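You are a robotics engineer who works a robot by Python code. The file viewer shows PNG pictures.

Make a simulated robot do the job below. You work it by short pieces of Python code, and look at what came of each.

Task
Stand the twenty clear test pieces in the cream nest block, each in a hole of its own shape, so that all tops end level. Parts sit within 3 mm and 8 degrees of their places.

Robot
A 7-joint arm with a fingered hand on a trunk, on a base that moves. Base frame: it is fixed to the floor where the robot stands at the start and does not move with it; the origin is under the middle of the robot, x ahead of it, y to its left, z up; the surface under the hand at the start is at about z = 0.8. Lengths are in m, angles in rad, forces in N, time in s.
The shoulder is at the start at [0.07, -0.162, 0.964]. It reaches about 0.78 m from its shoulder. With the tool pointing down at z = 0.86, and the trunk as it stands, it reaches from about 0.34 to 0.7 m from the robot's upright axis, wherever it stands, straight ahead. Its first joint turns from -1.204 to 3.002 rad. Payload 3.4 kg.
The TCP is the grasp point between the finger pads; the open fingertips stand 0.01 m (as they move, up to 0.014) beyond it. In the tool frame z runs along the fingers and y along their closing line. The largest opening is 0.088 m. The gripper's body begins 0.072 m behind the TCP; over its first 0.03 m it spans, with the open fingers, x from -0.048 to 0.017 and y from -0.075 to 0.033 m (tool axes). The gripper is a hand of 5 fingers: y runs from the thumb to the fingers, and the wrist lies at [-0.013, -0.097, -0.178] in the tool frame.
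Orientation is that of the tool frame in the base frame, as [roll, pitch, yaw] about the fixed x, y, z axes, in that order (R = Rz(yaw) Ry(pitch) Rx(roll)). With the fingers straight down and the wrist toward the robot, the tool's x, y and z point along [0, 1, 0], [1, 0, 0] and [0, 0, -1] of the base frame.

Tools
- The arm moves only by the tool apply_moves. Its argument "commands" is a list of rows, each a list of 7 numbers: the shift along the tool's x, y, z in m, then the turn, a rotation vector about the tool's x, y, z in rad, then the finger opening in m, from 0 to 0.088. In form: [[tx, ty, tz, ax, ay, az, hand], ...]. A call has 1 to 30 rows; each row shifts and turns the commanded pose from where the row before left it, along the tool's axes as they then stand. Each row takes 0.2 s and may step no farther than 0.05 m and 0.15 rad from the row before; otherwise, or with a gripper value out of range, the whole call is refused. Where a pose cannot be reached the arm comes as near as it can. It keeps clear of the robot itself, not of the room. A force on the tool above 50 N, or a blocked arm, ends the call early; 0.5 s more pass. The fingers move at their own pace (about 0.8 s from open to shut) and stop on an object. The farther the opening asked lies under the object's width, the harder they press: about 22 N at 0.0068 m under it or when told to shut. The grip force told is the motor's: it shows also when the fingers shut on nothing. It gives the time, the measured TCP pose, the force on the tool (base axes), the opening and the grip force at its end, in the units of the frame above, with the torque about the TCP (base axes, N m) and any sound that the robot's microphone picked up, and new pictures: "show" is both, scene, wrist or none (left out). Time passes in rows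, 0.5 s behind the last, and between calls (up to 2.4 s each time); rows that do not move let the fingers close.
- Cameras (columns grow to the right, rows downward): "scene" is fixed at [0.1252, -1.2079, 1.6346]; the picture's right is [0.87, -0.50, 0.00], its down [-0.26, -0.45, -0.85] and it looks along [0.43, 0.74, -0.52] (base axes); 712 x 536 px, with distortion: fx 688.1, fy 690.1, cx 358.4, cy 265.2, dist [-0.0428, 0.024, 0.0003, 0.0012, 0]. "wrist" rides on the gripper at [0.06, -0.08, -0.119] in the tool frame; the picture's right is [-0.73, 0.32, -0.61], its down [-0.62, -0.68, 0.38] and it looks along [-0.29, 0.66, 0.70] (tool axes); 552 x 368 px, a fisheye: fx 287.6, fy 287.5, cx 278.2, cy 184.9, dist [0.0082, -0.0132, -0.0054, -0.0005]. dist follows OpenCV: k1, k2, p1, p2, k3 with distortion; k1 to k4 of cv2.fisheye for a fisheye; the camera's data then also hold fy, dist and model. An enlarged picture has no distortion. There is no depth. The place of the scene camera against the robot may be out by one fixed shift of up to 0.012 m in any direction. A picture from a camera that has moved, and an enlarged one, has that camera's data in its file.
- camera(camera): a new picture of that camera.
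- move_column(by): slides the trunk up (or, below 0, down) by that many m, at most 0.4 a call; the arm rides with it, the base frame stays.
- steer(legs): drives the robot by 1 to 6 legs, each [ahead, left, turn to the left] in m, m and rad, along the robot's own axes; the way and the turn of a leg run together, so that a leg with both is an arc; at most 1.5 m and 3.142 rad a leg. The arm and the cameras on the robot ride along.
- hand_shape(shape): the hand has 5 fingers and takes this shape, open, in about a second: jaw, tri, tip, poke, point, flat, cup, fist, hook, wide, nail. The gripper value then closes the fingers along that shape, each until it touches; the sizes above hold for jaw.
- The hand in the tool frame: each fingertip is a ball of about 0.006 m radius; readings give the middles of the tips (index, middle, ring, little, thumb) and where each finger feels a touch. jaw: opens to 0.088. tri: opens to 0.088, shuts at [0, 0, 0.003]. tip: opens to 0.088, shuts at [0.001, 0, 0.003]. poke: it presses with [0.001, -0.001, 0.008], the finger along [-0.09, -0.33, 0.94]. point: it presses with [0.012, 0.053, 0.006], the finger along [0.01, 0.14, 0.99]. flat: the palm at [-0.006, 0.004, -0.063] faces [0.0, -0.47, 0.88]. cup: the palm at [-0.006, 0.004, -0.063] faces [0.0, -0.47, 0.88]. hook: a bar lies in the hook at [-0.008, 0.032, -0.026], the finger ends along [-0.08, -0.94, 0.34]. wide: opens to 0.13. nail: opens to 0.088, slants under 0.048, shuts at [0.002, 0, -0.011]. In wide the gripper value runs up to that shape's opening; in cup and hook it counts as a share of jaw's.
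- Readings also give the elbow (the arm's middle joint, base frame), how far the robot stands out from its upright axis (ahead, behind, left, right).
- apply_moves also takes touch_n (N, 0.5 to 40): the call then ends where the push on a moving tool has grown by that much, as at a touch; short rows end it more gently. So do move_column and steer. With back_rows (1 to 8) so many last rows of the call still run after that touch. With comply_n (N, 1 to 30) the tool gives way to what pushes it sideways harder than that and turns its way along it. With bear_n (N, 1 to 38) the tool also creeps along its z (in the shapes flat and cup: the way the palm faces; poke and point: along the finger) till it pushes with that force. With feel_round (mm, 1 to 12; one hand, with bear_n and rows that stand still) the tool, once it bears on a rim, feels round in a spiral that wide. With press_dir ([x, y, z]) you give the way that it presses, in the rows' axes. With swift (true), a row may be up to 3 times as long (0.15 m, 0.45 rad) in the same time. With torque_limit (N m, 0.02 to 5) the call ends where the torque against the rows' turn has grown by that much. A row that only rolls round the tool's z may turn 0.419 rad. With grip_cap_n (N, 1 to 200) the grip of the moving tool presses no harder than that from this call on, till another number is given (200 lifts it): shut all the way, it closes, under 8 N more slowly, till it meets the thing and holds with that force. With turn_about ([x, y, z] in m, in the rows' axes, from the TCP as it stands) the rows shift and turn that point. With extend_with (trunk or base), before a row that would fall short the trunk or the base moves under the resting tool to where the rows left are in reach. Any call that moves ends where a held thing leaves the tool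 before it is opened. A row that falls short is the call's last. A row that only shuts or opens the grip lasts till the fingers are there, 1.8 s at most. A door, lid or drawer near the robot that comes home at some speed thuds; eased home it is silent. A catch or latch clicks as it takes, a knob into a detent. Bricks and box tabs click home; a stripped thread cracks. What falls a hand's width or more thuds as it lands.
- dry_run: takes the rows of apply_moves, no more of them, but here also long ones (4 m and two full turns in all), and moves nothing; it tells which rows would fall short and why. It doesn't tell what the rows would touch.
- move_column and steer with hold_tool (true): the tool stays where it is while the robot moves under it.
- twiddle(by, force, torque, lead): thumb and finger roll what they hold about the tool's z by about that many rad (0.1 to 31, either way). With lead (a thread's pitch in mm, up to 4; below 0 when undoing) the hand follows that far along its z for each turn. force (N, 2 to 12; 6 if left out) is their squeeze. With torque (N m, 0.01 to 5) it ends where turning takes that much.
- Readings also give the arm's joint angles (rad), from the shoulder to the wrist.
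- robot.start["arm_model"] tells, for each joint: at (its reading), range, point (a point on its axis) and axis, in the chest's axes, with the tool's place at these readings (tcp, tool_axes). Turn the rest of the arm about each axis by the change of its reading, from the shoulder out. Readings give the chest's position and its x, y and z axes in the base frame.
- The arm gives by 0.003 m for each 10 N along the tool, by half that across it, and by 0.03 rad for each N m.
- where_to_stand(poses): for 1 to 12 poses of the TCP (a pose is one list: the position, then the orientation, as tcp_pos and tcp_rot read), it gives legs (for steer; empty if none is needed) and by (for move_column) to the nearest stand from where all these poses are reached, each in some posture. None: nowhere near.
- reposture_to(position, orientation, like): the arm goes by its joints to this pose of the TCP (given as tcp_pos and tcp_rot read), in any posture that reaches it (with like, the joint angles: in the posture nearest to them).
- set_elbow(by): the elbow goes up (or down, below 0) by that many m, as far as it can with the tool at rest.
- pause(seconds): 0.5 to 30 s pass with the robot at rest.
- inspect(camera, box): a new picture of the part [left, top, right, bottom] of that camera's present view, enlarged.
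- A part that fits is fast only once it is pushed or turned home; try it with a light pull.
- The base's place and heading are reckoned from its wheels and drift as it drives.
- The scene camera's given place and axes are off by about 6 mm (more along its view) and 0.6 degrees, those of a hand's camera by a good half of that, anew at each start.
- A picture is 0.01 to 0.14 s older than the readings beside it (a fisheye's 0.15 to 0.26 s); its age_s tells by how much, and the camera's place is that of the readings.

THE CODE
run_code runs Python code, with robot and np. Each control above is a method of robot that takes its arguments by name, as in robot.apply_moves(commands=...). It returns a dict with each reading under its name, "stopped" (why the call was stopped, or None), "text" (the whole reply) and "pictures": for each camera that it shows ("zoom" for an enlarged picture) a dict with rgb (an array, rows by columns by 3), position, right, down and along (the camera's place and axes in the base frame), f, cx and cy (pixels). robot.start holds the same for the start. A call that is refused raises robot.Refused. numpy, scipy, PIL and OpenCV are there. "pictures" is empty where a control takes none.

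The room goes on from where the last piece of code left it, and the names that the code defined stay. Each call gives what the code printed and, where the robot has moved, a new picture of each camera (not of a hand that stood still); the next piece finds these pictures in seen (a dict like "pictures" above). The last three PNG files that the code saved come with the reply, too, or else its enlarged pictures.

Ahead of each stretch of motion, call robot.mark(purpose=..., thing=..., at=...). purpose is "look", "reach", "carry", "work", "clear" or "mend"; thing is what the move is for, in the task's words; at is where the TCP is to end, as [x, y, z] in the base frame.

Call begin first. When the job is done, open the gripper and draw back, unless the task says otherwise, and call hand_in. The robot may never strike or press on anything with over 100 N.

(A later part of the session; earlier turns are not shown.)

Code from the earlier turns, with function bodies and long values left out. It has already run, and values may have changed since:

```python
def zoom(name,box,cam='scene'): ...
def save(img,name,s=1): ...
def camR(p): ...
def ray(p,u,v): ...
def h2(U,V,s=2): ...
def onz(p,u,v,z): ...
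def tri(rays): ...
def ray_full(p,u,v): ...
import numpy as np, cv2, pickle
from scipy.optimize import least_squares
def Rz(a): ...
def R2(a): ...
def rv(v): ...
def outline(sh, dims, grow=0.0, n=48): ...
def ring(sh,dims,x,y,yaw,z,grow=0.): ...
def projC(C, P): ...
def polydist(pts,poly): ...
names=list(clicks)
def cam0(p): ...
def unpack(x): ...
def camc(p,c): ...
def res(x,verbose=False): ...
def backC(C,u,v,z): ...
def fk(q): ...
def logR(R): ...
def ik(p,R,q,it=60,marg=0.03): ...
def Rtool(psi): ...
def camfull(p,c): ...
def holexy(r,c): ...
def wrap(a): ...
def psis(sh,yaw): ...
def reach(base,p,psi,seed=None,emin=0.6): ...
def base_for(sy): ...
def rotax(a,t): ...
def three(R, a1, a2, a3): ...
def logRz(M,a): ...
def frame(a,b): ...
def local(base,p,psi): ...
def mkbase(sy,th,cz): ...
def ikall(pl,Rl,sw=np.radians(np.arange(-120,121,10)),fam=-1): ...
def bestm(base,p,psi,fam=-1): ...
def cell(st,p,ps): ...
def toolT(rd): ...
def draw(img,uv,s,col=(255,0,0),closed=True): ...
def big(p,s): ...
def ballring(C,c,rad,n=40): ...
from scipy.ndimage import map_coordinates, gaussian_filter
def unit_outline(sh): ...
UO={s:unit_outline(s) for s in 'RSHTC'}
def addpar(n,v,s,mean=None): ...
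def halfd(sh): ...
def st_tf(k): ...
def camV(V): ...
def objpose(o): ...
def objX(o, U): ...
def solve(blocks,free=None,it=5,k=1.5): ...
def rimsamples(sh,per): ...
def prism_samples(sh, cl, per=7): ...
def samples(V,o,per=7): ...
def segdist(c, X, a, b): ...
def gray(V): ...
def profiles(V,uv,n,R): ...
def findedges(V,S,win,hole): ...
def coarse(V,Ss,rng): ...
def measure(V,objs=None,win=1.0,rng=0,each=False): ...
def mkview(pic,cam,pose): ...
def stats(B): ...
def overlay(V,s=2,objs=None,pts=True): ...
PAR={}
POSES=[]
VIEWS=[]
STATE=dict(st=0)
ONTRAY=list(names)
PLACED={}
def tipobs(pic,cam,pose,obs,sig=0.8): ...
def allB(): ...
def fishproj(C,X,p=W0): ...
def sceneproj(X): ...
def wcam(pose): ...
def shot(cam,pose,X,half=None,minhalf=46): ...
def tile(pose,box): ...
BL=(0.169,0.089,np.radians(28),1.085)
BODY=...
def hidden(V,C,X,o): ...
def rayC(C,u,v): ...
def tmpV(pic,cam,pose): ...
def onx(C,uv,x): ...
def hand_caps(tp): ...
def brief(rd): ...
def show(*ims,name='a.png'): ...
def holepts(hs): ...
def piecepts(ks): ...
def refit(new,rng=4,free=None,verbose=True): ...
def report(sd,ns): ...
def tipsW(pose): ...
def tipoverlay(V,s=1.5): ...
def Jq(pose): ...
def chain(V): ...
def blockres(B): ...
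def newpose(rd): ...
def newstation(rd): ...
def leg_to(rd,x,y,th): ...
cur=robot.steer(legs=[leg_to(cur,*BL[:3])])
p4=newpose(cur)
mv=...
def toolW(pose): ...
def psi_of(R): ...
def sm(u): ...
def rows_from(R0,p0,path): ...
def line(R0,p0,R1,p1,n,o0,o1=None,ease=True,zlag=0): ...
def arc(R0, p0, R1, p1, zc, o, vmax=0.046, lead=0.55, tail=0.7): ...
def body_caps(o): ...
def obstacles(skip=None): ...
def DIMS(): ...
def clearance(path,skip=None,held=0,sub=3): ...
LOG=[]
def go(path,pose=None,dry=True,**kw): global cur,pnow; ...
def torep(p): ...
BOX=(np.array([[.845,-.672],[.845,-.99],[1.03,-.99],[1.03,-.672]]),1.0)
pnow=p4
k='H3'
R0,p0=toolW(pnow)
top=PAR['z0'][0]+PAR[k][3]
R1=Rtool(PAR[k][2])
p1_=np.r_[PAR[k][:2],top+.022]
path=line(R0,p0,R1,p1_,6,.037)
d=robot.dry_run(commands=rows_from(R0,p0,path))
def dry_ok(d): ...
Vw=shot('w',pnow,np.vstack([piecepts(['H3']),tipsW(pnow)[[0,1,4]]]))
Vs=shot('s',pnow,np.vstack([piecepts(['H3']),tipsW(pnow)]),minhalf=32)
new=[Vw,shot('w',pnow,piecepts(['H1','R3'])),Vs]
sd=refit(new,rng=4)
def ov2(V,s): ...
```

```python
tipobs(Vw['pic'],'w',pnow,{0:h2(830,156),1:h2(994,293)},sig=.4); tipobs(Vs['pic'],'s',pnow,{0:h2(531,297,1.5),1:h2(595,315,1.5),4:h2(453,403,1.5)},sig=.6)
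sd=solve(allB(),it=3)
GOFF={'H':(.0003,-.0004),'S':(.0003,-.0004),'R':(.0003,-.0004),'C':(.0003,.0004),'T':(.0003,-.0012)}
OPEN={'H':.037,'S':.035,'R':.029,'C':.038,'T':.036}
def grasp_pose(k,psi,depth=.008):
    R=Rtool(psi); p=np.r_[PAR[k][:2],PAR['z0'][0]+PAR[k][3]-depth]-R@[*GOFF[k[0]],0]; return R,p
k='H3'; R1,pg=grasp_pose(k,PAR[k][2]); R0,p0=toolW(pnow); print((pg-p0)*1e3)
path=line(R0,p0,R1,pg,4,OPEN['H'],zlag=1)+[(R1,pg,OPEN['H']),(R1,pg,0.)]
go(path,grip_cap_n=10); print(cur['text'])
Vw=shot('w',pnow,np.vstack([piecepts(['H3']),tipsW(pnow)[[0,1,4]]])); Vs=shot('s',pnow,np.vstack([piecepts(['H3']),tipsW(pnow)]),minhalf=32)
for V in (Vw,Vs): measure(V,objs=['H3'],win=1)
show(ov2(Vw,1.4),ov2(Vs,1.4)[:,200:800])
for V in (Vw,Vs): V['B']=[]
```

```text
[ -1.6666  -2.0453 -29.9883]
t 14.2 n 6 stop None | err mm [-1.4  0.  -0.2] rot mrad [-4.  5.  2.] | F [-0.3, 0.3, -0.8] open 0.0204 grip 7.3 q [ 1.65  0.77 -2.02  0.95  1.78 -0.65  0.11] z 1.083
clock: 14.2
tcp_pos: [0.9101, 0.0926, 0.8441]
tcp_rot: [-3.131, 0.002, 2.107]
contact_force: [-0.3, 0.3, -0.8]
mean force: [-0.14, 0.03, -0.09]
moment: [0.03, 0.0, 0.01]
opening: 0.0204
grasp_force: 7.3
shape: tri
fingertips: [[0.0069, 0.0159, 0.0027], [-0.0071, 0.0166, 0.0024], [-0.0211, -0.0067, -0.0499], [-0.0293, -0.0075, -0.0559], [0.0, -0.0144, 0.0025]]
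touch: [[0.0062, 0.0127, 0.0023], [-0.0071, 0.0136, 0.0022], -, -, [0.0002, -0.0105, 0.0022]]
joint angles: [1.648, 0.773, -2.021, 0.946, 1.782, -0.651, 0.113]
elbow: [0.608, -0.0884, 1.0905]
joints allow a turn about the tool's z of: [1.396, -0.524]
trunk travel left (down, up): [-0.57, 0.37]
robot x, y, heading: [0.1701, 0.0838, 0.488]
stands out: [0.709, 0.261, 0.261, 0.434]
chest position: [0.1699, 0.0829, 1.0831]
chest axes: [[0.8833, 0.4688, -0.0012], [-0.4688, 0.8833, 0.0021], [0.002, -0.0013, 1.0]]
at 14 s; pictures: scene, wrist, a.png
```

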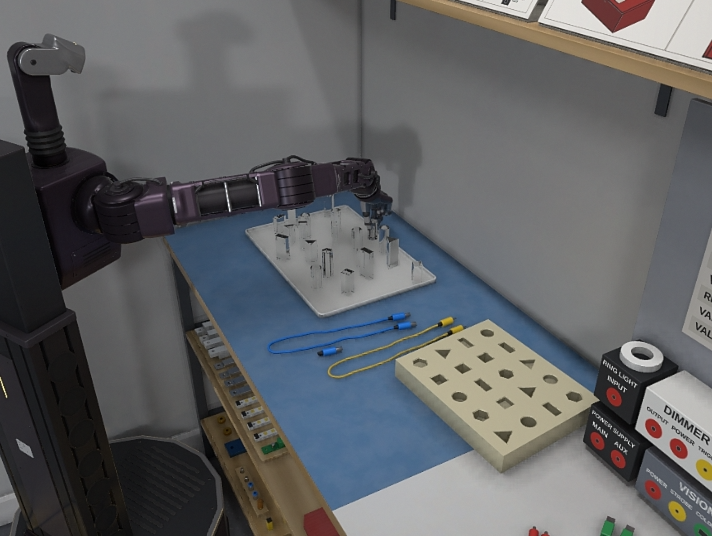

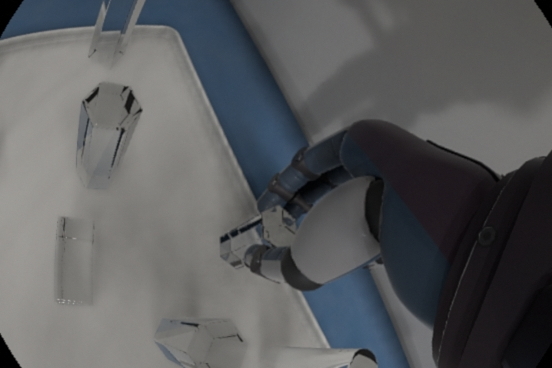

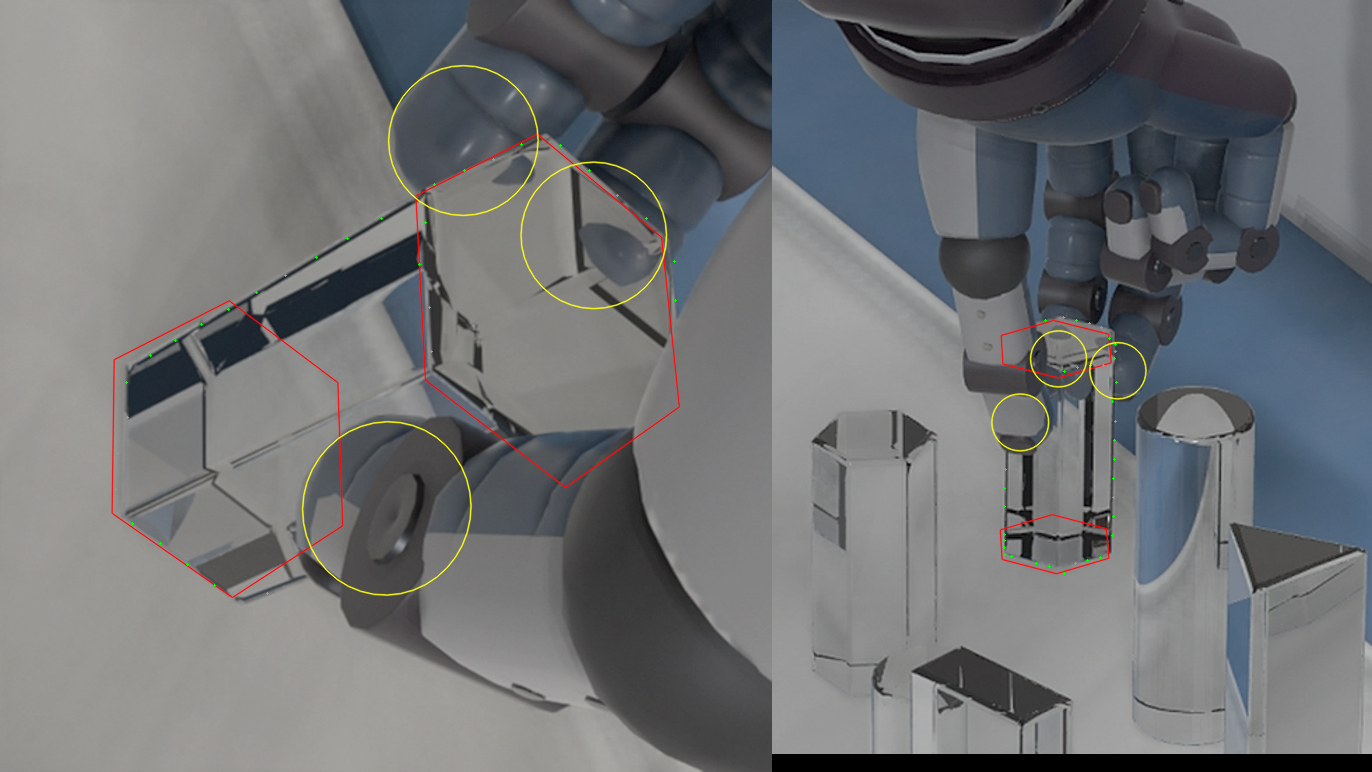

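```python
hf=r'''
HT={k:round((PAR[k][3]-.047)/.008)*.008+.047 for k in names}
def heldX(x,U,k=None):
    # x: centre at TCP level (x,y), top z, tilt x, tilt y, yaw; all in the tool frame
    k=k or HELD['k']; d=halfd(k[0]); loc=np.c_[U[:,:2]*d,(U[:,2]-1)*HT[k]-x[2]]
    return loc@heldR(x).T+[x[0],x[1],0]
FL=np.diag([1.,-1,-1])
def heldR(x): return rv([x[3],x[4],0])@FL@Rz(HELD['yaw0']+x[5])
def take(k,depth):
    R,p=toolW(pnow); yaw0=wrap(PAR[k][2]-psi_of(R)-np.pi/2); sy=2*np.pi/{'R':2,'S':4,'H':6,'T':3,'C':48}[k[0]]
    y0=(-np.pi/2 if k[0]!='T' else np.pi/2); dy=0 if k[0]=='C' else (yaw0-y0+sy/2)%sy-sy/2
    HELD.clear(); HELD.update(k=k,yaw0=y0,x=np.array([0,GY[k[0]],-depth,0,0,dy])); HELD['x0']=HELD['x'].copy(); ONTRAY.remove(k)
def camT(V):
    C=camV(V); R,p=toolW(V['pose']); return (R.T@C[0],R.T@(C[1]-p))+C[2:]
def heldsamples(V,x):
    k=HELD['k']; C=camT(V); Rh=heldR(x); cl=Rh.T@(C[1]-[x[0],x[1],0]); U,T,S=prism_samples(k[0],cl,9); X=heldX(x,U)
    uv=projC(C,X); t=projC(C,X+1e-4*T@Rh.T)-uv; t/=np.linalg.norm(t,axis=1)[:,None]; n=np.c_[t[:,1],-t[:,0]]
    n*=np.sign(((uv-projC(C,heldX(x,np.array([[0,0,.5]]))))*n).sum(1))[:,None]
    Hh,Ww=V['pic']['rgb'].shape[:2]; ok=(uv[:,0]>8)&(uv[:,1]>8)&(uv[:,0]<Ww-8)&(uv[:,1]<Hh-8)
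    R,p=toolW(V['pose']); P=POSES[V['pose']]; caps=hand_caps(P['tips'])
    Xb=X+(C[1]-X)/np.linalg.norm(C[1]-X,axis=1)[:,None]*.0075
    for a,e,rad in caps+(BODY if V['cam']=='s' else []): ok&=segdist(C[1],Xb,a,e)>rad-.001
    Cw=camV(V); Xw=X@R.T+p
    for kk,(xy,z0,z1) in P['standing'].items():
        if kk!=k: ok&=segdist(Cw[1],Xw,np.r_[xy,z0+.005],np.r_[xy,z1-.004])>.014
    q=(X-C[1])@C[0]; sc=C[2]*np.linalg.norm(q,axis=1)/q[:,2]**2*1e-3
    return dict(U=U[ok],uv=uv[ok],n=n[ok],sil=S[ok],sc=sc[ok],C=C)
HSIG=np.array([.0012,.0008,.001,.035,.035,.06])
def fitheld(Vs,search=True):
    x=HELD['x'].copy(); rng=np.random.default_rng(0); sig=HSIG.copy()
    if HELD['k'][0]=='C': sig[5]=1e-4
    if search:
        Ss=[heldsamples(V,x) for V in Vs]; gs=[np.gradient(gaussian_filter(sum(gray(V))/3,1.2)) for V in Vs]; Js=[]
        for S in Ss: Js.append(np.stack([(projC(S['C'],heldX(x+1e-4*e,S['U']))-S['uv'])/1e-4 for e in np.eye(6)],-1))
        def score(D):
            tot=0
            for S,(gy,gx),J in zip(Ss,gs,Js):
                if len(S['uv'])==0: continue
                uv=S['uv'][None]+np.einsum('nij,mj->mni',J,D); xx=np.clip(np.rint(uv[...,0]).astype(int),0,gx.shape[1]-1); yy=np.clip(np.rint(uv[...,1]).astype(int),0,gx.shape[0]-1); n=S['n']
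                a,b=gx[yy,xx],gy[yy,xx]; tot=tot+(np.sqrt(np.clip(np.abs(a*n[:,0]+b*n[:,1])-np.abs(a*n[:,1]-b*n[:,0]),0,5))*np.where(S['sil'],1,.4)).sum(1)
            return tot
        D=rng.normal(size=(12000,6))*sig*.8
        for f in (.3,.15,.07):
            s=score(D); D=D[np.argsort(-s)[:40]]; D=np.vstack([D,np.repeat(D,100,0)+rng.normal(size=(4000,6))*sig*f])
        x=x+D[score(D).argmax()]
    for win in (.8,.6):
        obs=[]
        for V in Vs:
            S=heldsamples(V,x)
            if len(S['uv'])<3: V['HM']=np.zeros((0,2)); continue
            off=findedges(V,S,win,False); ok=np.isfinite(off); m=(S['uv']+np.nan_to_num(off)[:,None]*S['n'])[ok]; V['HM']=m
            obs.append((S['C'],S['U'][ok],S['n'][ok],m,S['sc'][ok]*np.where(S['sil'][ok],1,1.8)*(.25 if V['cam']=='w' else .45),S['sc'][ok]))
        def f(x): return np.concatenate([((projC(C,heldX(x,U))-m)*n).sum(1)/s for C,U,n,m,s,_ in obs]+[(x-HELD['x0'])/sig])
        x=least_squares(f,x,x_scale=sig,loss='soft_l1',f_scale=.8).x
    HELD['x']=x; e=[(len(m),round(float(np.median(np.abs(((projC(C,heldX(x,U))-m)*n).sum(1)/sc))),2)) for C,U,n,m,s,sc in obs if len(m)]
    print('held xy,top mm',np.round(x[:3]*1e3,1),'tilt,yaw deg',np.round(np.degrees(x[3:]),1),'fit',e); return x
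def heldW(pose=None):
    R,p=toolW(pnow if pose is None else pose); O=UO[HELD['k'][0]]
    return [heldX(HELD['x'],np.c_[O,np.full(len(O),lv)])@R.T+p for lv in (0,1)]
def heldov(V,s):
    im=overlay(V,s,pts=False); C=camV(V)
    for X in heldW(V['pose']): draw(im,projC(C,X),s,(0,120,255))
    for m in V.get('HM',[]): cv2.circle(im,tuple(int(round(v)) for v in (m+.5)*s-.5),1,(0,255,0),-1)
    return im
def place_pose(h,psi,above):
    # tool pose that holds the piece upright over hole h, its bottom this far above the block's top
    sh,xy,yaw,z,_=objpose(h); x=HELD['x']; Rh=heldR(x)
    want=psi+np.pi/2+HELD['yaw0']; sy=2*np.pi/{'R':2,'S':4,'H':6,'T':3,'C':1}[sh]
    if sh!='C': want+=(yaw-want+sy/2)%sy-sy/2
    R=Rz(want)@Rh.T; b=heldX(x,np.array([[0,0,0.]]))[0]; return R,np.r_[xy,z+above]-R@b
def heldcap():
    return [(np.array([HELD['x'][0],HELD['x'][1],HELD['x'][2]+.004]),heldX(HELD['x'],np.array([[0,0,.06]]))[0],.0165 if HELD['k'][0] in 'RT' else .015)]
'''
open('hf.py','w').write(hf); exec(hf)
HELD={}; GY={'H':.001,'S':.001,'R':.001,'C':.0016,'T':0.}
take('H3',.008); print(HELD)
POSES[pnow]['standing'].pop('H3',None)
fitheld([Vw])
h=(0,0); R0,p0=toolW(pnow); R1,p1_=place_pose(h,np.radians(-27),.012)
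path=arc(R0,p0,R1,p1_,.935,0.); print(len(path),clearance(path,held=.039), np.degrees(psi_of(R1)))
print(np.array([p for R,p,o in path]))
robot.mark(purpose="carry",thing="clear hexagon test piece",at=torep(p1_-[0,0,.024]))
assert clearance(path,held=.039)[0]>.008
go(path)
POSES[pnow]['extra']=heldcap()
Vw=shot('w',pnow,np.vstack(heldW()+[holepts([h])])); Vs=shot('s',pnow,np.vstack(heldW()+[holepts([h])]),minhalf=36)
new=[Vw,shot('w',pnow,holepts([(0,1),(0,2),(0,3)])),shot('w',pnow,holepts([(1,0),(2,0),(3,0)]))]
sd=refit(new,rng=6); measure(Vs,objs=[h,(0,1),(1,0)]); fitheld([Vw,Vs])
show(heldov(Vw,1.4),heldov(Vs,1.4)[:,150:850])
```

```text
{'k': 'H3', 'yaw0': -1.5707963267948966, 'x': array([ 0.    ,  0.001 , -0.008 ,  0.    ,  0.    , -0.0017]), 'x0': array([ 0.    ,  0.001 , -0.008 ,  0.    ,  0.    , -0.0017])}
held xy,top mm [-1.2  1.4 -8.2] tilt,yaw deg [ 0.7 -0.6 -1.1] fit [(48, 0.15)]
20 (0.0097, 'T4') -25.859103459280465
[[ 0.9099  0.0947  0.8589]
 [ 0.9099  0.0947  0.8876]
 [ 0.9089  0.0923  0.9176]
 [ 0.904   0.0802  0.9345]
 [ 0.895   0.0581  0.935 ]
 [ 0.8819  0.0259  0.935 ]
 [ 0.8662 -0.0129  0.935 ]
 [ 0.8505 -0.0517  0.935 ]
 [ 0.8347 -0.0905  0.935 ]
 [ 0.819  -0.1294  0.935 ]
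 [ 0.8032 -0.1682  0.935 ]
 [ 0.7874 -0.207   0.935 ]
 [ 0.7717 -0.2459  0.935 ]
 [ 0.7559 -0.2847  0.935 ]
 [ 0.7402 -0.3235  0.935 ]
 [ 0.7257 -0.3592  0.935 ]
 [ 0.7153 -0.3849  0.9348]
 [ 0.7089 -0.4006  0.9227]
 [ 0.7066 -0.4063  0.9038]
 [ 0.7066 -0.4063  0.894 ]]
t 19.4 n 20 stop None | err mm [ 0.4 -2.8  0.1] rot mrad [ 1. -7.  1.] | F [0.0, 0.7, -0.6] open 0.0198 grip 6.7 q [ 1.87  2.01 -1.72  1.45  1.17 -1.06  0.44] z 1.083
shifts [(array([2.9, 2.2]), np.float64(7.1)), (array([3. , 3.4]), np.float64(6.6))]
[(24, 0.026), (140, 0.023)]
held xy,top mm [-2.3  1.9 -8.7] tilt,yaw deg [ 0.7 -0.8 -6.6] fit [(46, 0.1), (38, 0.22)]
at 19 s; pictures: scene, wrist, a.png
```

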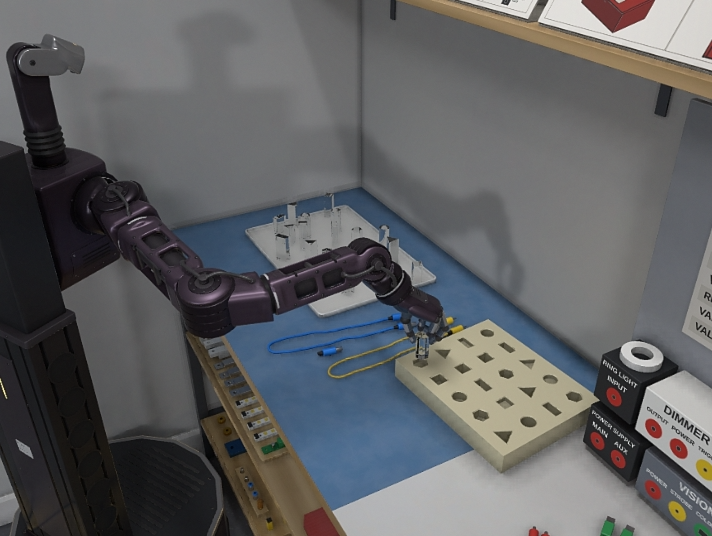

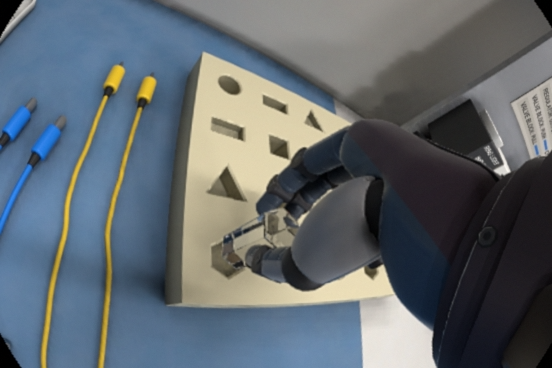

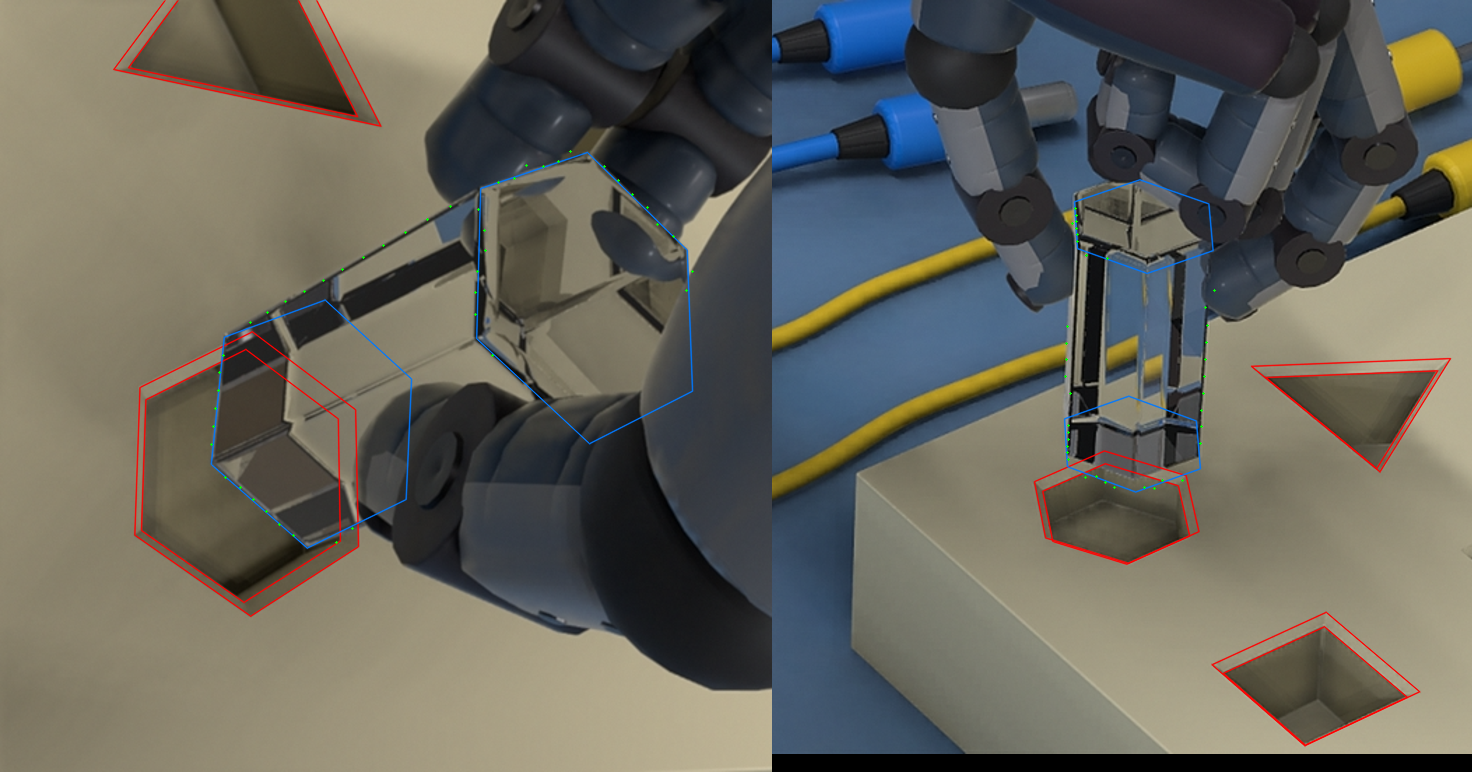

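```python
print(cur['text']); report(sd,('cw','st1','dq','pn%d'%pnow,'blk'))
Vw2=shot('w',pnow,np.vstack(heldW()+[holepts([h])])); Vs2=shot('s',pnow,np.vstack(heldW()+[holepts([h])]),minhalf=36)
fitheld([Vw2,Vs2]); fitheld([Vw2],search=False); fitheld([Vw2,Vs2],search=False)
print(robot.camera(camera='wrist')['text'])
im=big(Vw2['pic'],2); C=camV(Vw2)
for tp in tipsW(pnow)[[0,1,4]]: draw(im,projC(C,ballring(C,tp,.006)),2,(255,255,0))
save(im,'a.png')
```

```text
clock: 19.4
tcp_pos: [0.7065, -0.4099, 0.8932]
tcp_rot: [3.126, -0.01, 1.121]
contact_force: [0.0, 0.7, -0.6]
moment: [-0.01, 0.03, 0.01]
opening: 0.0198
grasp_force: 6.7
shape: tri
fingertips: [[0.0076, 0.0156, 0.0031], [-0.007, 0.0161, 0.0031], [-0.0209, -0.0042, -0.0554], [-0.0309, -0.0042, -0.0602], [0.0, -0.0144, 0.0025]]
touch: [[0.004, 0.0124, 0.0028], [-0.0069, 0.0135, 0.0027], -, -, [-0.0011, -0.0101, 0.002]]
joint angles: [1.873, 2.014, -1.721, 1.454, 1.173, -1.063, 0.436]
elbow: [0.3512, -0.3291, 1.0469]
joints allow a turn about the tool's z of: [0.698, -1.047]
trunk travel left (down, up): [-0.57, 0.37]
robot x, y, heading: [0.1701, 0.0838, 0.488]
stands out: [0.28, 0.261, 0.261, 0.737]
chest position: [0.1684, 0.0818, 1.0828]
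chest axes: [[0.8833, 0.4688, 0.0006], [-0.4688, 0.8833, 0.0029], [0.0008, -0.0028, 1.0]]
cw [ 0.0034  0.0014 -0.0003 -0.003  -0.0031  0.0001] [0.0004 0.0004 0.0004 0.0018 0.0021 0.0029]
st1 [ 0.0018  0.001  -0.0008 -0.0005 -0.0013  0.0011] [0.0013 0.0015 0.0007 0.0011 0.001  0.0017]
dq [ 0.0018 -0.0008 -0.0006 -0.0004  0.0035 -0.0013  0.0007] [0.0014 0.0022 0.0017 0.0021 0.0021 0.0009 0.0026]
pn7 [ 0.0003  0.0008  0.0001 -0.0008 -0.0007 -0.0001] [0.0005 0.0005 0.0005 0.0015 0.0015 0.0013]
blk [ 0.7948 -0.514   0.0521  0.8419  0.0549] [0.0009 0.0014 0.0023 0.0009 0.0001]
held xy,top mm [-2.3  1.9 -8.6] tilt,yaw deg [ 0.8 -1.  -6.9] fit [(46, 0.05), (38, 0.18)]
held xy,top mm [-2.2  1.6 -9.1] tilt,yaw deg [ 0.8 -0.9 -6.4] fit [(46, 0.07)]
held xy,top mm [-2.2  1.8 -8.9] tilt,yaw deg [ 0.8 -1.  -6.4] fit [(46, 0.08), (39, 0.22)]
taken
at 19 s; pictures: a.png
```

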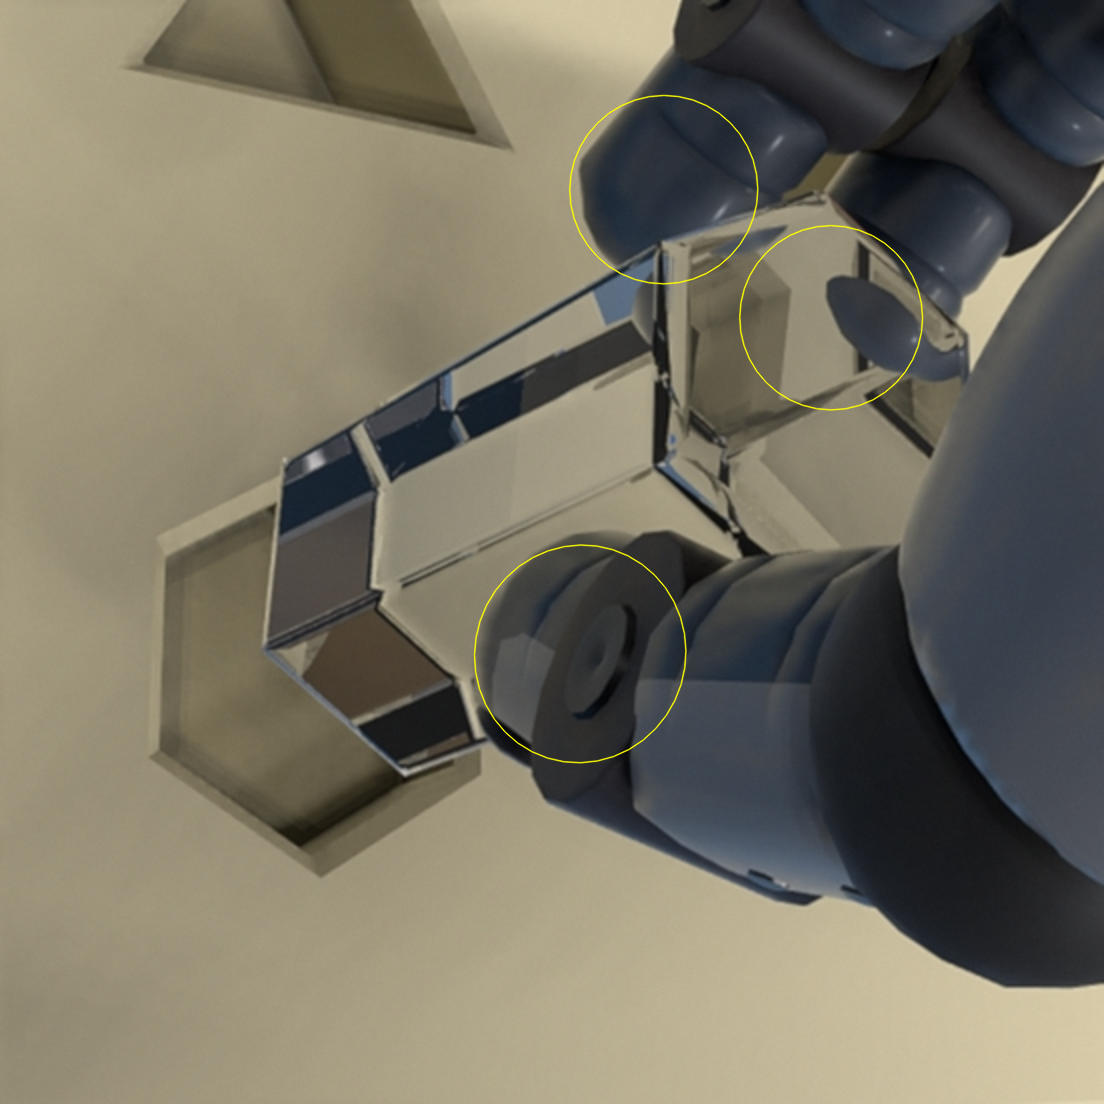

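```python
def depth_from(V,h,uv):
    C=camV(V); O=UO[objpose(h)[0]]; X=objX(h,np.c_[O,np.zeros(len(O))]); best=(1e9,0)
    for d in np.arange(.005,.04,.0002):
        X[:,2]=PAR['blk'][3]-d; e=np.linalg.norm(projC(C,X)-uv,axis=1).min()
        if e<best[0]: best=(round(e,1),round(d*1e3,1))
    return best
print(depth_from(VIEWS[3],(0,0),h2(320,546)),depth_from(VIEWS[3],(1,0),h2(564,772)),depth_from(VIEWS[3],(0,2),h2(842,300)),depth_from(VIEWS[4],(3,1),h2(319,777)),depth_from(VIEWS[5],(3,0),h2(458,431)),depth_from(VIEWS[3],(2,1),h2(1037,833)))
DEP={k:HT[k]-.037 for k in names}
def bottom_above():
    return heldW()[0].mean(0)[2]-PAR['blk'][3]
def insert(h,psi,touch=5,extra=.003):
    k=HELD['k']; R0,p0=toolW(pnow); R1,pa=place_pose(h,psi,.004); print('correction mm',np.round((pa-p0)*1e3,1),'deg',np.round(np.degrees(logR(R1@R0.T)),1))
    tot=.004+DEP[k]+extra; n=int(np.ceil(tot/.005)); path=line(R0,p0,R1,pa,2,0.,ease=False)+[(R1,pa-[0,0,tot*i/n],0.) for i in range(1,n+1)]
    print('clearance',clearance(path)); go(path,touch_n=touch); print('bottom mm',round(bottom_above()*1e3,1),'wanted',-round(DEP[k]*1e3,1))
def lookin(h,fit=True):
    POSES[pnow]['extra']=heldcap()
    Vw=shot('w',pnow,np.vstack(heldW()+[holepts([h])])); Vs=shot('s',pnow,np.vstack(heldW()+[holepts([h])]),minhalf=36)
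    return Vw,Vs
insert((0,0),np.radians(-27)); print(cur['text'])
Vw,Vs=lookin(h); HELD['x0']=HELD['x'].copy(); fitheld([Vw,Vs]); print(bottom_above())
for V in (Vw,Vs): V['B']=[]
show(heldov(Vw,1.2),heldov(Vs,1.2)[:,100:750])
```

```text
(np.float64(0.7), np.float64(9.6)) (np.float64(0.9), np.float64(17.8)) (np.float64(0.2), np.float64(10.2)) (np.float64(0.4), np.float64(9.8)) (np.float64(0.8), np.float64(17.8)) (np.float64(1.2), np.float64(18.2))
correction mm [-2.4  0.2 -9.4] deg [0.2 0.  5.1]
clearance (0.2518, 'box')
t 21.1 n 6 stop None | err mm [-0.7 -0.1  1.8] rot mrad [-1.  0. -2.] | F [-0.8, -0.8, 2.2] open 0.0197 grip 7.6 q [ 1.88  2.03 -1.8   1.42  1.25 -0.96  0.32] z 1.083
bottom mm -11.2 wanted -10.0
clock: 21.1
tcp_pos: [0.7036, -0.409, 0.8687]
tcp_rot: [3.127, -0.012, 1.209]
contact_force: [-0.8, -0.8, 2.2]
moment: [-0.01, 0.0, 0.04]
opening: 0.0197
grasp_force: 7.6
shape: tri
fingertips: [[0.0076, 0.0156, 0.0031], [-0.0076, 0.0156, 0.0031], [-0.0209, -0.0042, -0.0554], [-0.0309, -0.0042, -0.0602], [0.0, -0.0144, 0.0025]]
touch: [[0.0039, 0.012, 0.0032], [-0.0062, 0.0128, 0.0025], -, -, [-0.0009, -0.0094, 0.0018]]
joint angles: [1.881, 2.03, -1.803, 1.422, 1.246, -0.96, 0.316]
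elbow: [0.3523, -0.3307, 1.0407]
joints allow a turn about the tool's z of: [1.047, -1.047]
trunk travel left (down, up): [-0.57, 0.37]
robot x, y, heading: [0.1701, 0.0838, 0.488]
stands out: [0.279, 0.261, 0.261, 0.737]
chest position: [0.1681, 0.082, 1.0828]
chest axes: [[0.8833, 0.4687, 0.0008], [-0.4687, 0.8833, 0.0025], [0.0005, -0.0026, 1.0]]
held xy,top mm [ -3.1   2.  -11.2] tilt,yaw deg [ 0.7 -1.8 -5.5] fit [(32, 0.15), (25, 0.14)]
-0.008853492180965983
at 21 s; pictures: scene, wrist, a.png
```

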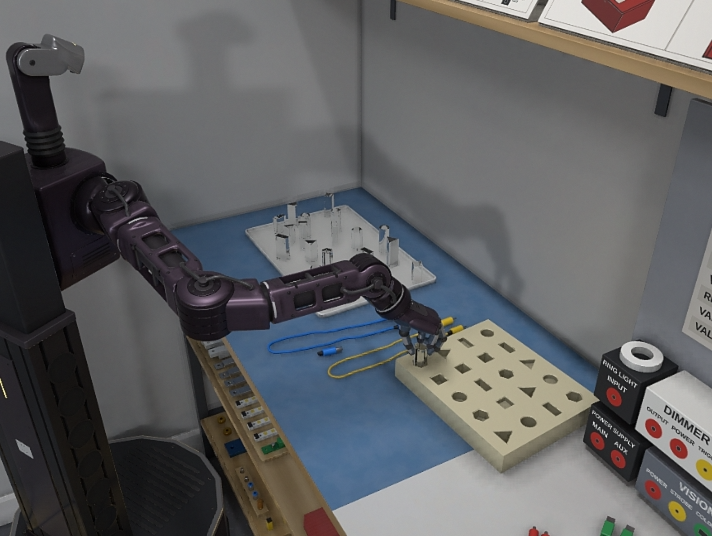

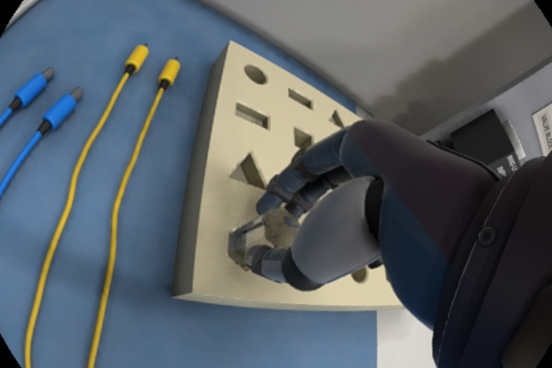

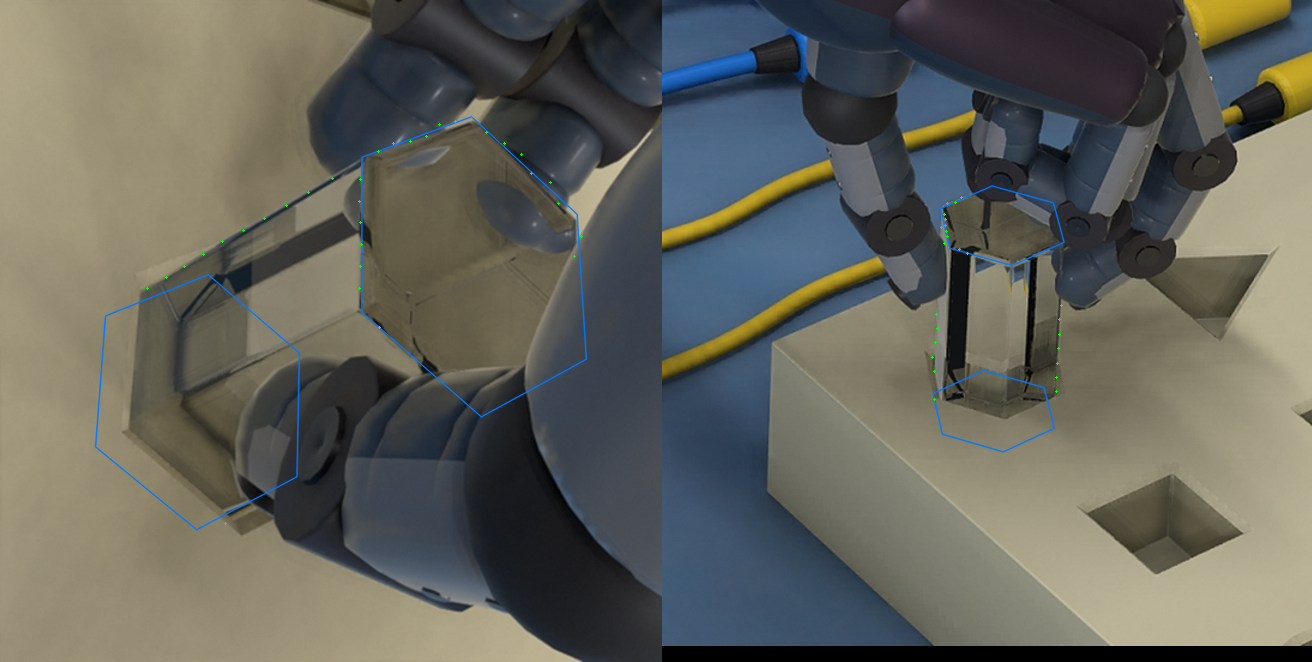

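```python
STATE['proud']=.037
NAME={'H':'clear hexagon test piece','S':'clear square test piece','R':'clear rectangular test piece','C':'clear round test piece','T':'clear triangle test piece'}
def release(h,z=.905,o=None):
    k=HELD['k']; R0,p0=toolW(pnow); o=o or OPEN[k[0]]-.002; p1=np.r_[p0[:2],z]; n=max(2,int(np.ceil((z-p0[2])/.02)))
    path=[(R0,p0,o)]+line(R0,p0,R0,p1,n,o); print('clearance',clearance(path))
    robot.mark(purpose="clear",thing=NAME[k[0]],at=torep(p1)); PLACED[k]=h; HELD.clear(); go(path)
release((0,0),z=.94)
new=[shot('w',pnow,holepts([(0,1),(0,2),(1,1),(1,2)])),shot('w',pnow,holepts([(0,3),(1,3),(2,3)]))]
sd=refit(new,rng=4)
def floorov(V,s=2,gam=.55):
    im=(255*(big(V['pic'],s)/255.)**gam).astype(np.uint8); return im
show(floorov(new[0],1.5),floorov(new[1],1.5))
```

```text
clearance (0.2527, 'box')
t 23.2 n 5 stop None | err mm [ 0.1 -0.6 -1.1] rot mrad [1. 1. 1.] | F [-0.4, -0.1, 0.7] open 0.0358 grip 0.1 q [ 1.82  2.   -1.54  1.43  1.26 -1.17  0.28] z 1.083
shifts [(array([-1.,  1.]), np.float64(4.3)), (array([-1.1,  0.8]), np.float64(3.8))]
[(125, 0.037), (128, 0.032)]
at 23 s; pictures: scene, wrist, a.png
```

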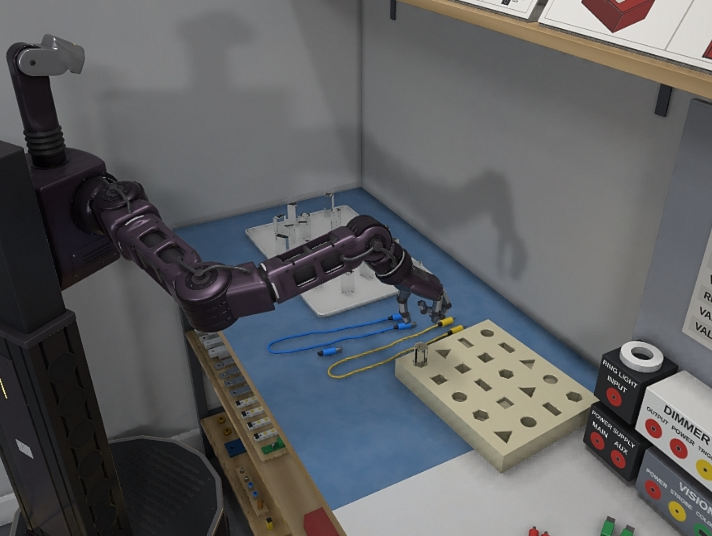

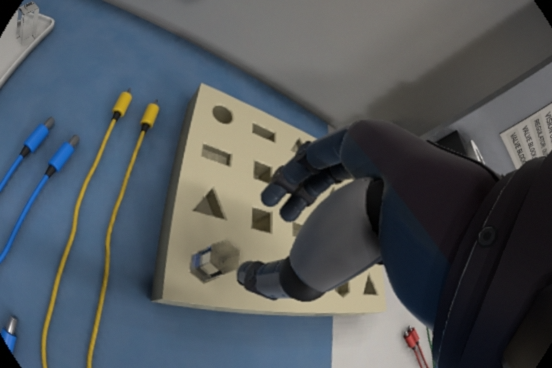

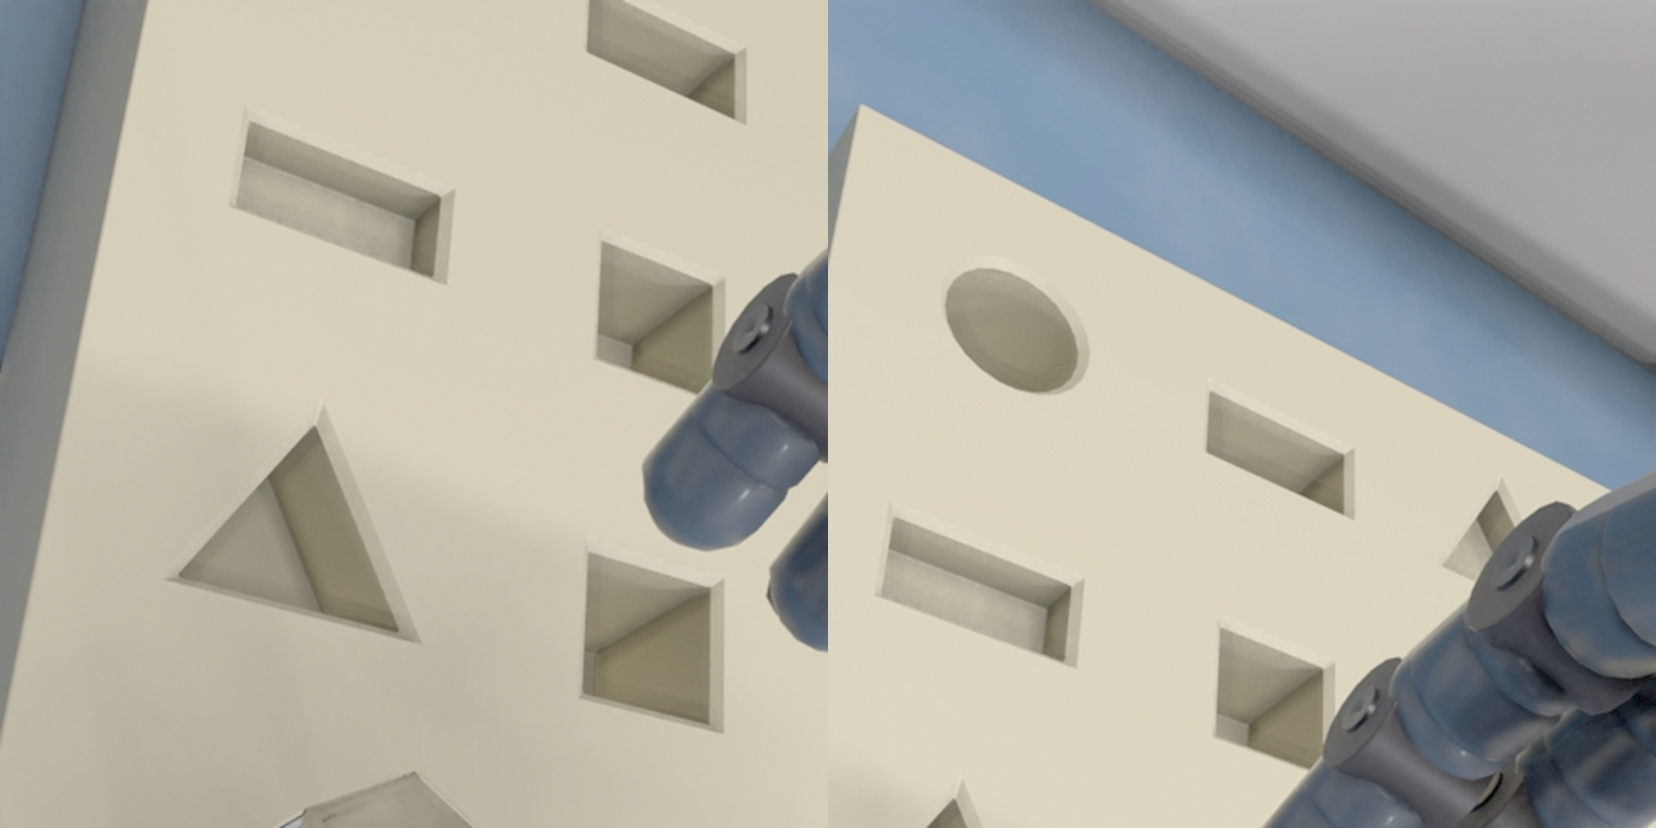

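```python
print(depth_from(new[0],(1,1),h2(597,653,1.5)),depth_from(new[0],(1,2),h2(632,345,1.5)))
def hover(k,psi,zc=None,dz=.028,depth=.008):
    R0,p0=toolW(pnow); R1,pg=grasp_pose(k,psi,depth); p1=pg+[0,0,dz]
    zc=zc or max(p0[2],.915); path=arc(R0,p0,R1,p1,zc,OPEN[k[0]])
    c1=clearance(path); c2=clearance(line(R1,p1,R1,pg,3,OPEN[k[0]]),skip=k); print('clearance path',c1,'grasp',c2)
    assert c1[0]>.007 and c2[0]>.003
    robot.mark(purpose="reach",thing=NAME[k[0]],at=torep(pg)); go(path); STATE['psi']=psi-PAR[k][2] if k[0]!='C' else psi
def near_vis(n=2,skip=None):
    C=wcam(pnow); out=[]
    for k in ONTRAY:
        if k==skip: continue
        X=piecepts([k]); uv=fishproj(C,X); c=uv.mean(0); V=dict(cam='w',pose=pnow,st=STATE['st'])
        if uv.min()>5 and uv[:,0].max()<547 and uv[:,1].max()<363 and hidden(V,C,X,k).mean()<.3 and np.linalg.norm(c-[278,185])<250: out.append((np.linalg.norm(X.mean(0)-C[1]),k))
    return [k for d,k in sorted(out)[:n]]
def lookpiece(k,rng=6):
    Vw=shot('w',pnow,np.vstack([piecepts([k]),tipsW(pnow)[[0,1,4]]])); Vs=shot('s',pnow,np.vstack([piecepts([k]),tipsW(pnow)]),minhalf=32)
    new=[Vw]+[shot('w',pnow,piecepts([j])) for j in near_vis(2,k)]
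    sd=refit(new,rng=rng); R,p=toolW(pnow); print(k,'in tool mm',np.round(R.T@(np.r_[PAR[k][:2],PAR['z0'][0]+PAR[k][3]]-p)*1e3,1),'pn',np.round(PAR['pn%d'%pnow]*1e3,1))
    VIEWS.remove(Vs) if False else None
    Vs['B']=[]; a=ov2(Vw,1.0); im=overlay(Vs,1.0,objs=[k]); C=camV(Vs)
    for tp in tipsW(pnow)[[0,1,4]]: draw(im,projC(C,ballring(C,tp,.006)),1,(255,255,0))
    show(a,im[:,150:560]); return Vw,Vs
hover('S2',PAR['S2'][2]); Vw,Vs=lookpiece('S2')
```

```text
(np.float64(0.3), np.float64(33.6)) (np.float64(0.6), np.float64(25.8))
clearance path (0.0142, 'S2') grasp (0.0517, 'H1')
t 28.6 n 21 stop None | err mm [-0.3  1.2 -4.2] rot mrad [ 0. 10. -9.] | F [0.5, -0.1, -1.3] open 0.0358 grip 0.0 q [ 1.53  0.45 -1.57  0.76  1.54 -0.9   0.03] z 1.083
shifts [(array([-1.1,  0.7]), np.float64(3.3)), (array([-1.1,  0.8]), np.float64(4.9))]
[(47, 0.203), (73, 0.044)]
S2 in tool mm [-0.5 -2.1 15.7] pn [ 0.6  0.4 -0.2 -0.1 -0.1  0.3]
at 29 s; pictures: scene, wrist, a.png
```

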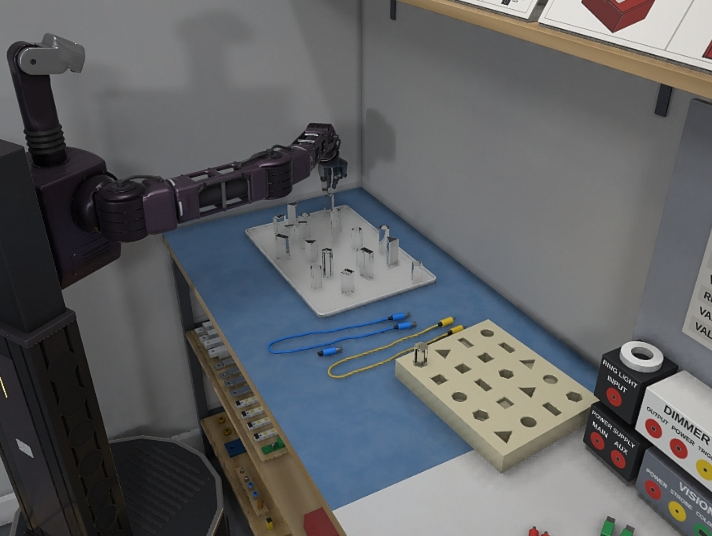

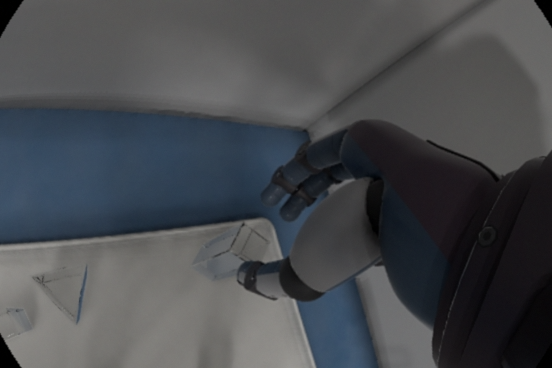

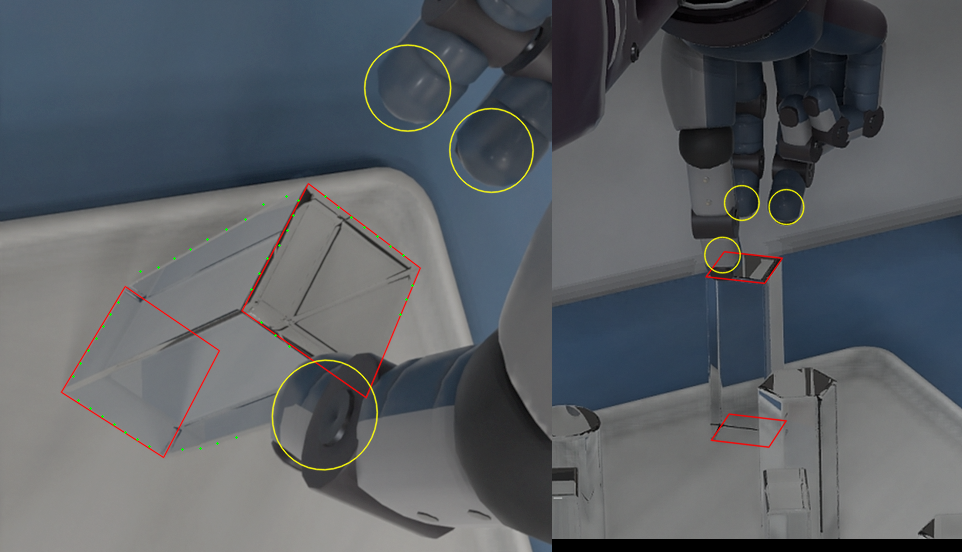

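```python
def integ(R,p,rows):
    for r_ in rows: p=p+R@np.array(r_[:3]); R=R@rv(r_[3:6])
    return R,p
Rc,pc=POSES[p4]['R'],POSES[p4]['p']; Rc=Rtool(psi_of(Rc)); Rm,pm=POSES[p4]['R'],POSES[p4]['p']
for rows,kw,rd in LOG:
    Rc,pc=integ(Rc,pc,rows); Rr,pr=integ(Rm,pm,rows); Rm,pm=toolT(rd)
    print('chain',np.round((pm-pc)*1e3,1),np.round(logR(Rm@Rc.T)*1e3),' from measured',np.round((pm-pr)*1e3,1),np.round(logR(Rm@Rr.T)*1e3))
print(STATE['dry']['text'])
```

```text
chain [-0.1  0.5  0.8] [ 2. -3. -2.]  from measured [-0.   0.6  0.8] [ 2. -4. -2.]
chain [-0.4  1.4  0.2] [-1.  2.  0.]  from measured [-0.4  0.8 -0.5] [-3.  5.  2.]
chain [-0.7 -0.3  0. ] [ 1. -4.  2.]  from measured [-0.4 -1.7 -1.1] [ 2. -6.  2.]
chain [-1.   0.5  1.9] [-1. -5.  0.]  from measured [-0.4  0.8  1.9] [-2. -0. -2.]
chain [-1.2 -0.4  0.8] [ 0. -4.  0.]  from measured [ 0.2 -1.  -1.1] [1. 1. 0.]
chain [-0.2  1.  -0.3] [ 2.  3. -8.]  from measured [ 0.8  1.4 -1.9] [ 2.  7. -8.]
every row is in reach
fingertips at the last pose, as now bent (base frame): [[0.888, 0.278, 0.881], [0.899, 0.267, 0.881], [0.888, 0.237, 0.93], [0.894, 0.23, 0.936], [0.86, 0.24, 0.882]]
at 29 s; pictures: none, as the robot has not moved
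```

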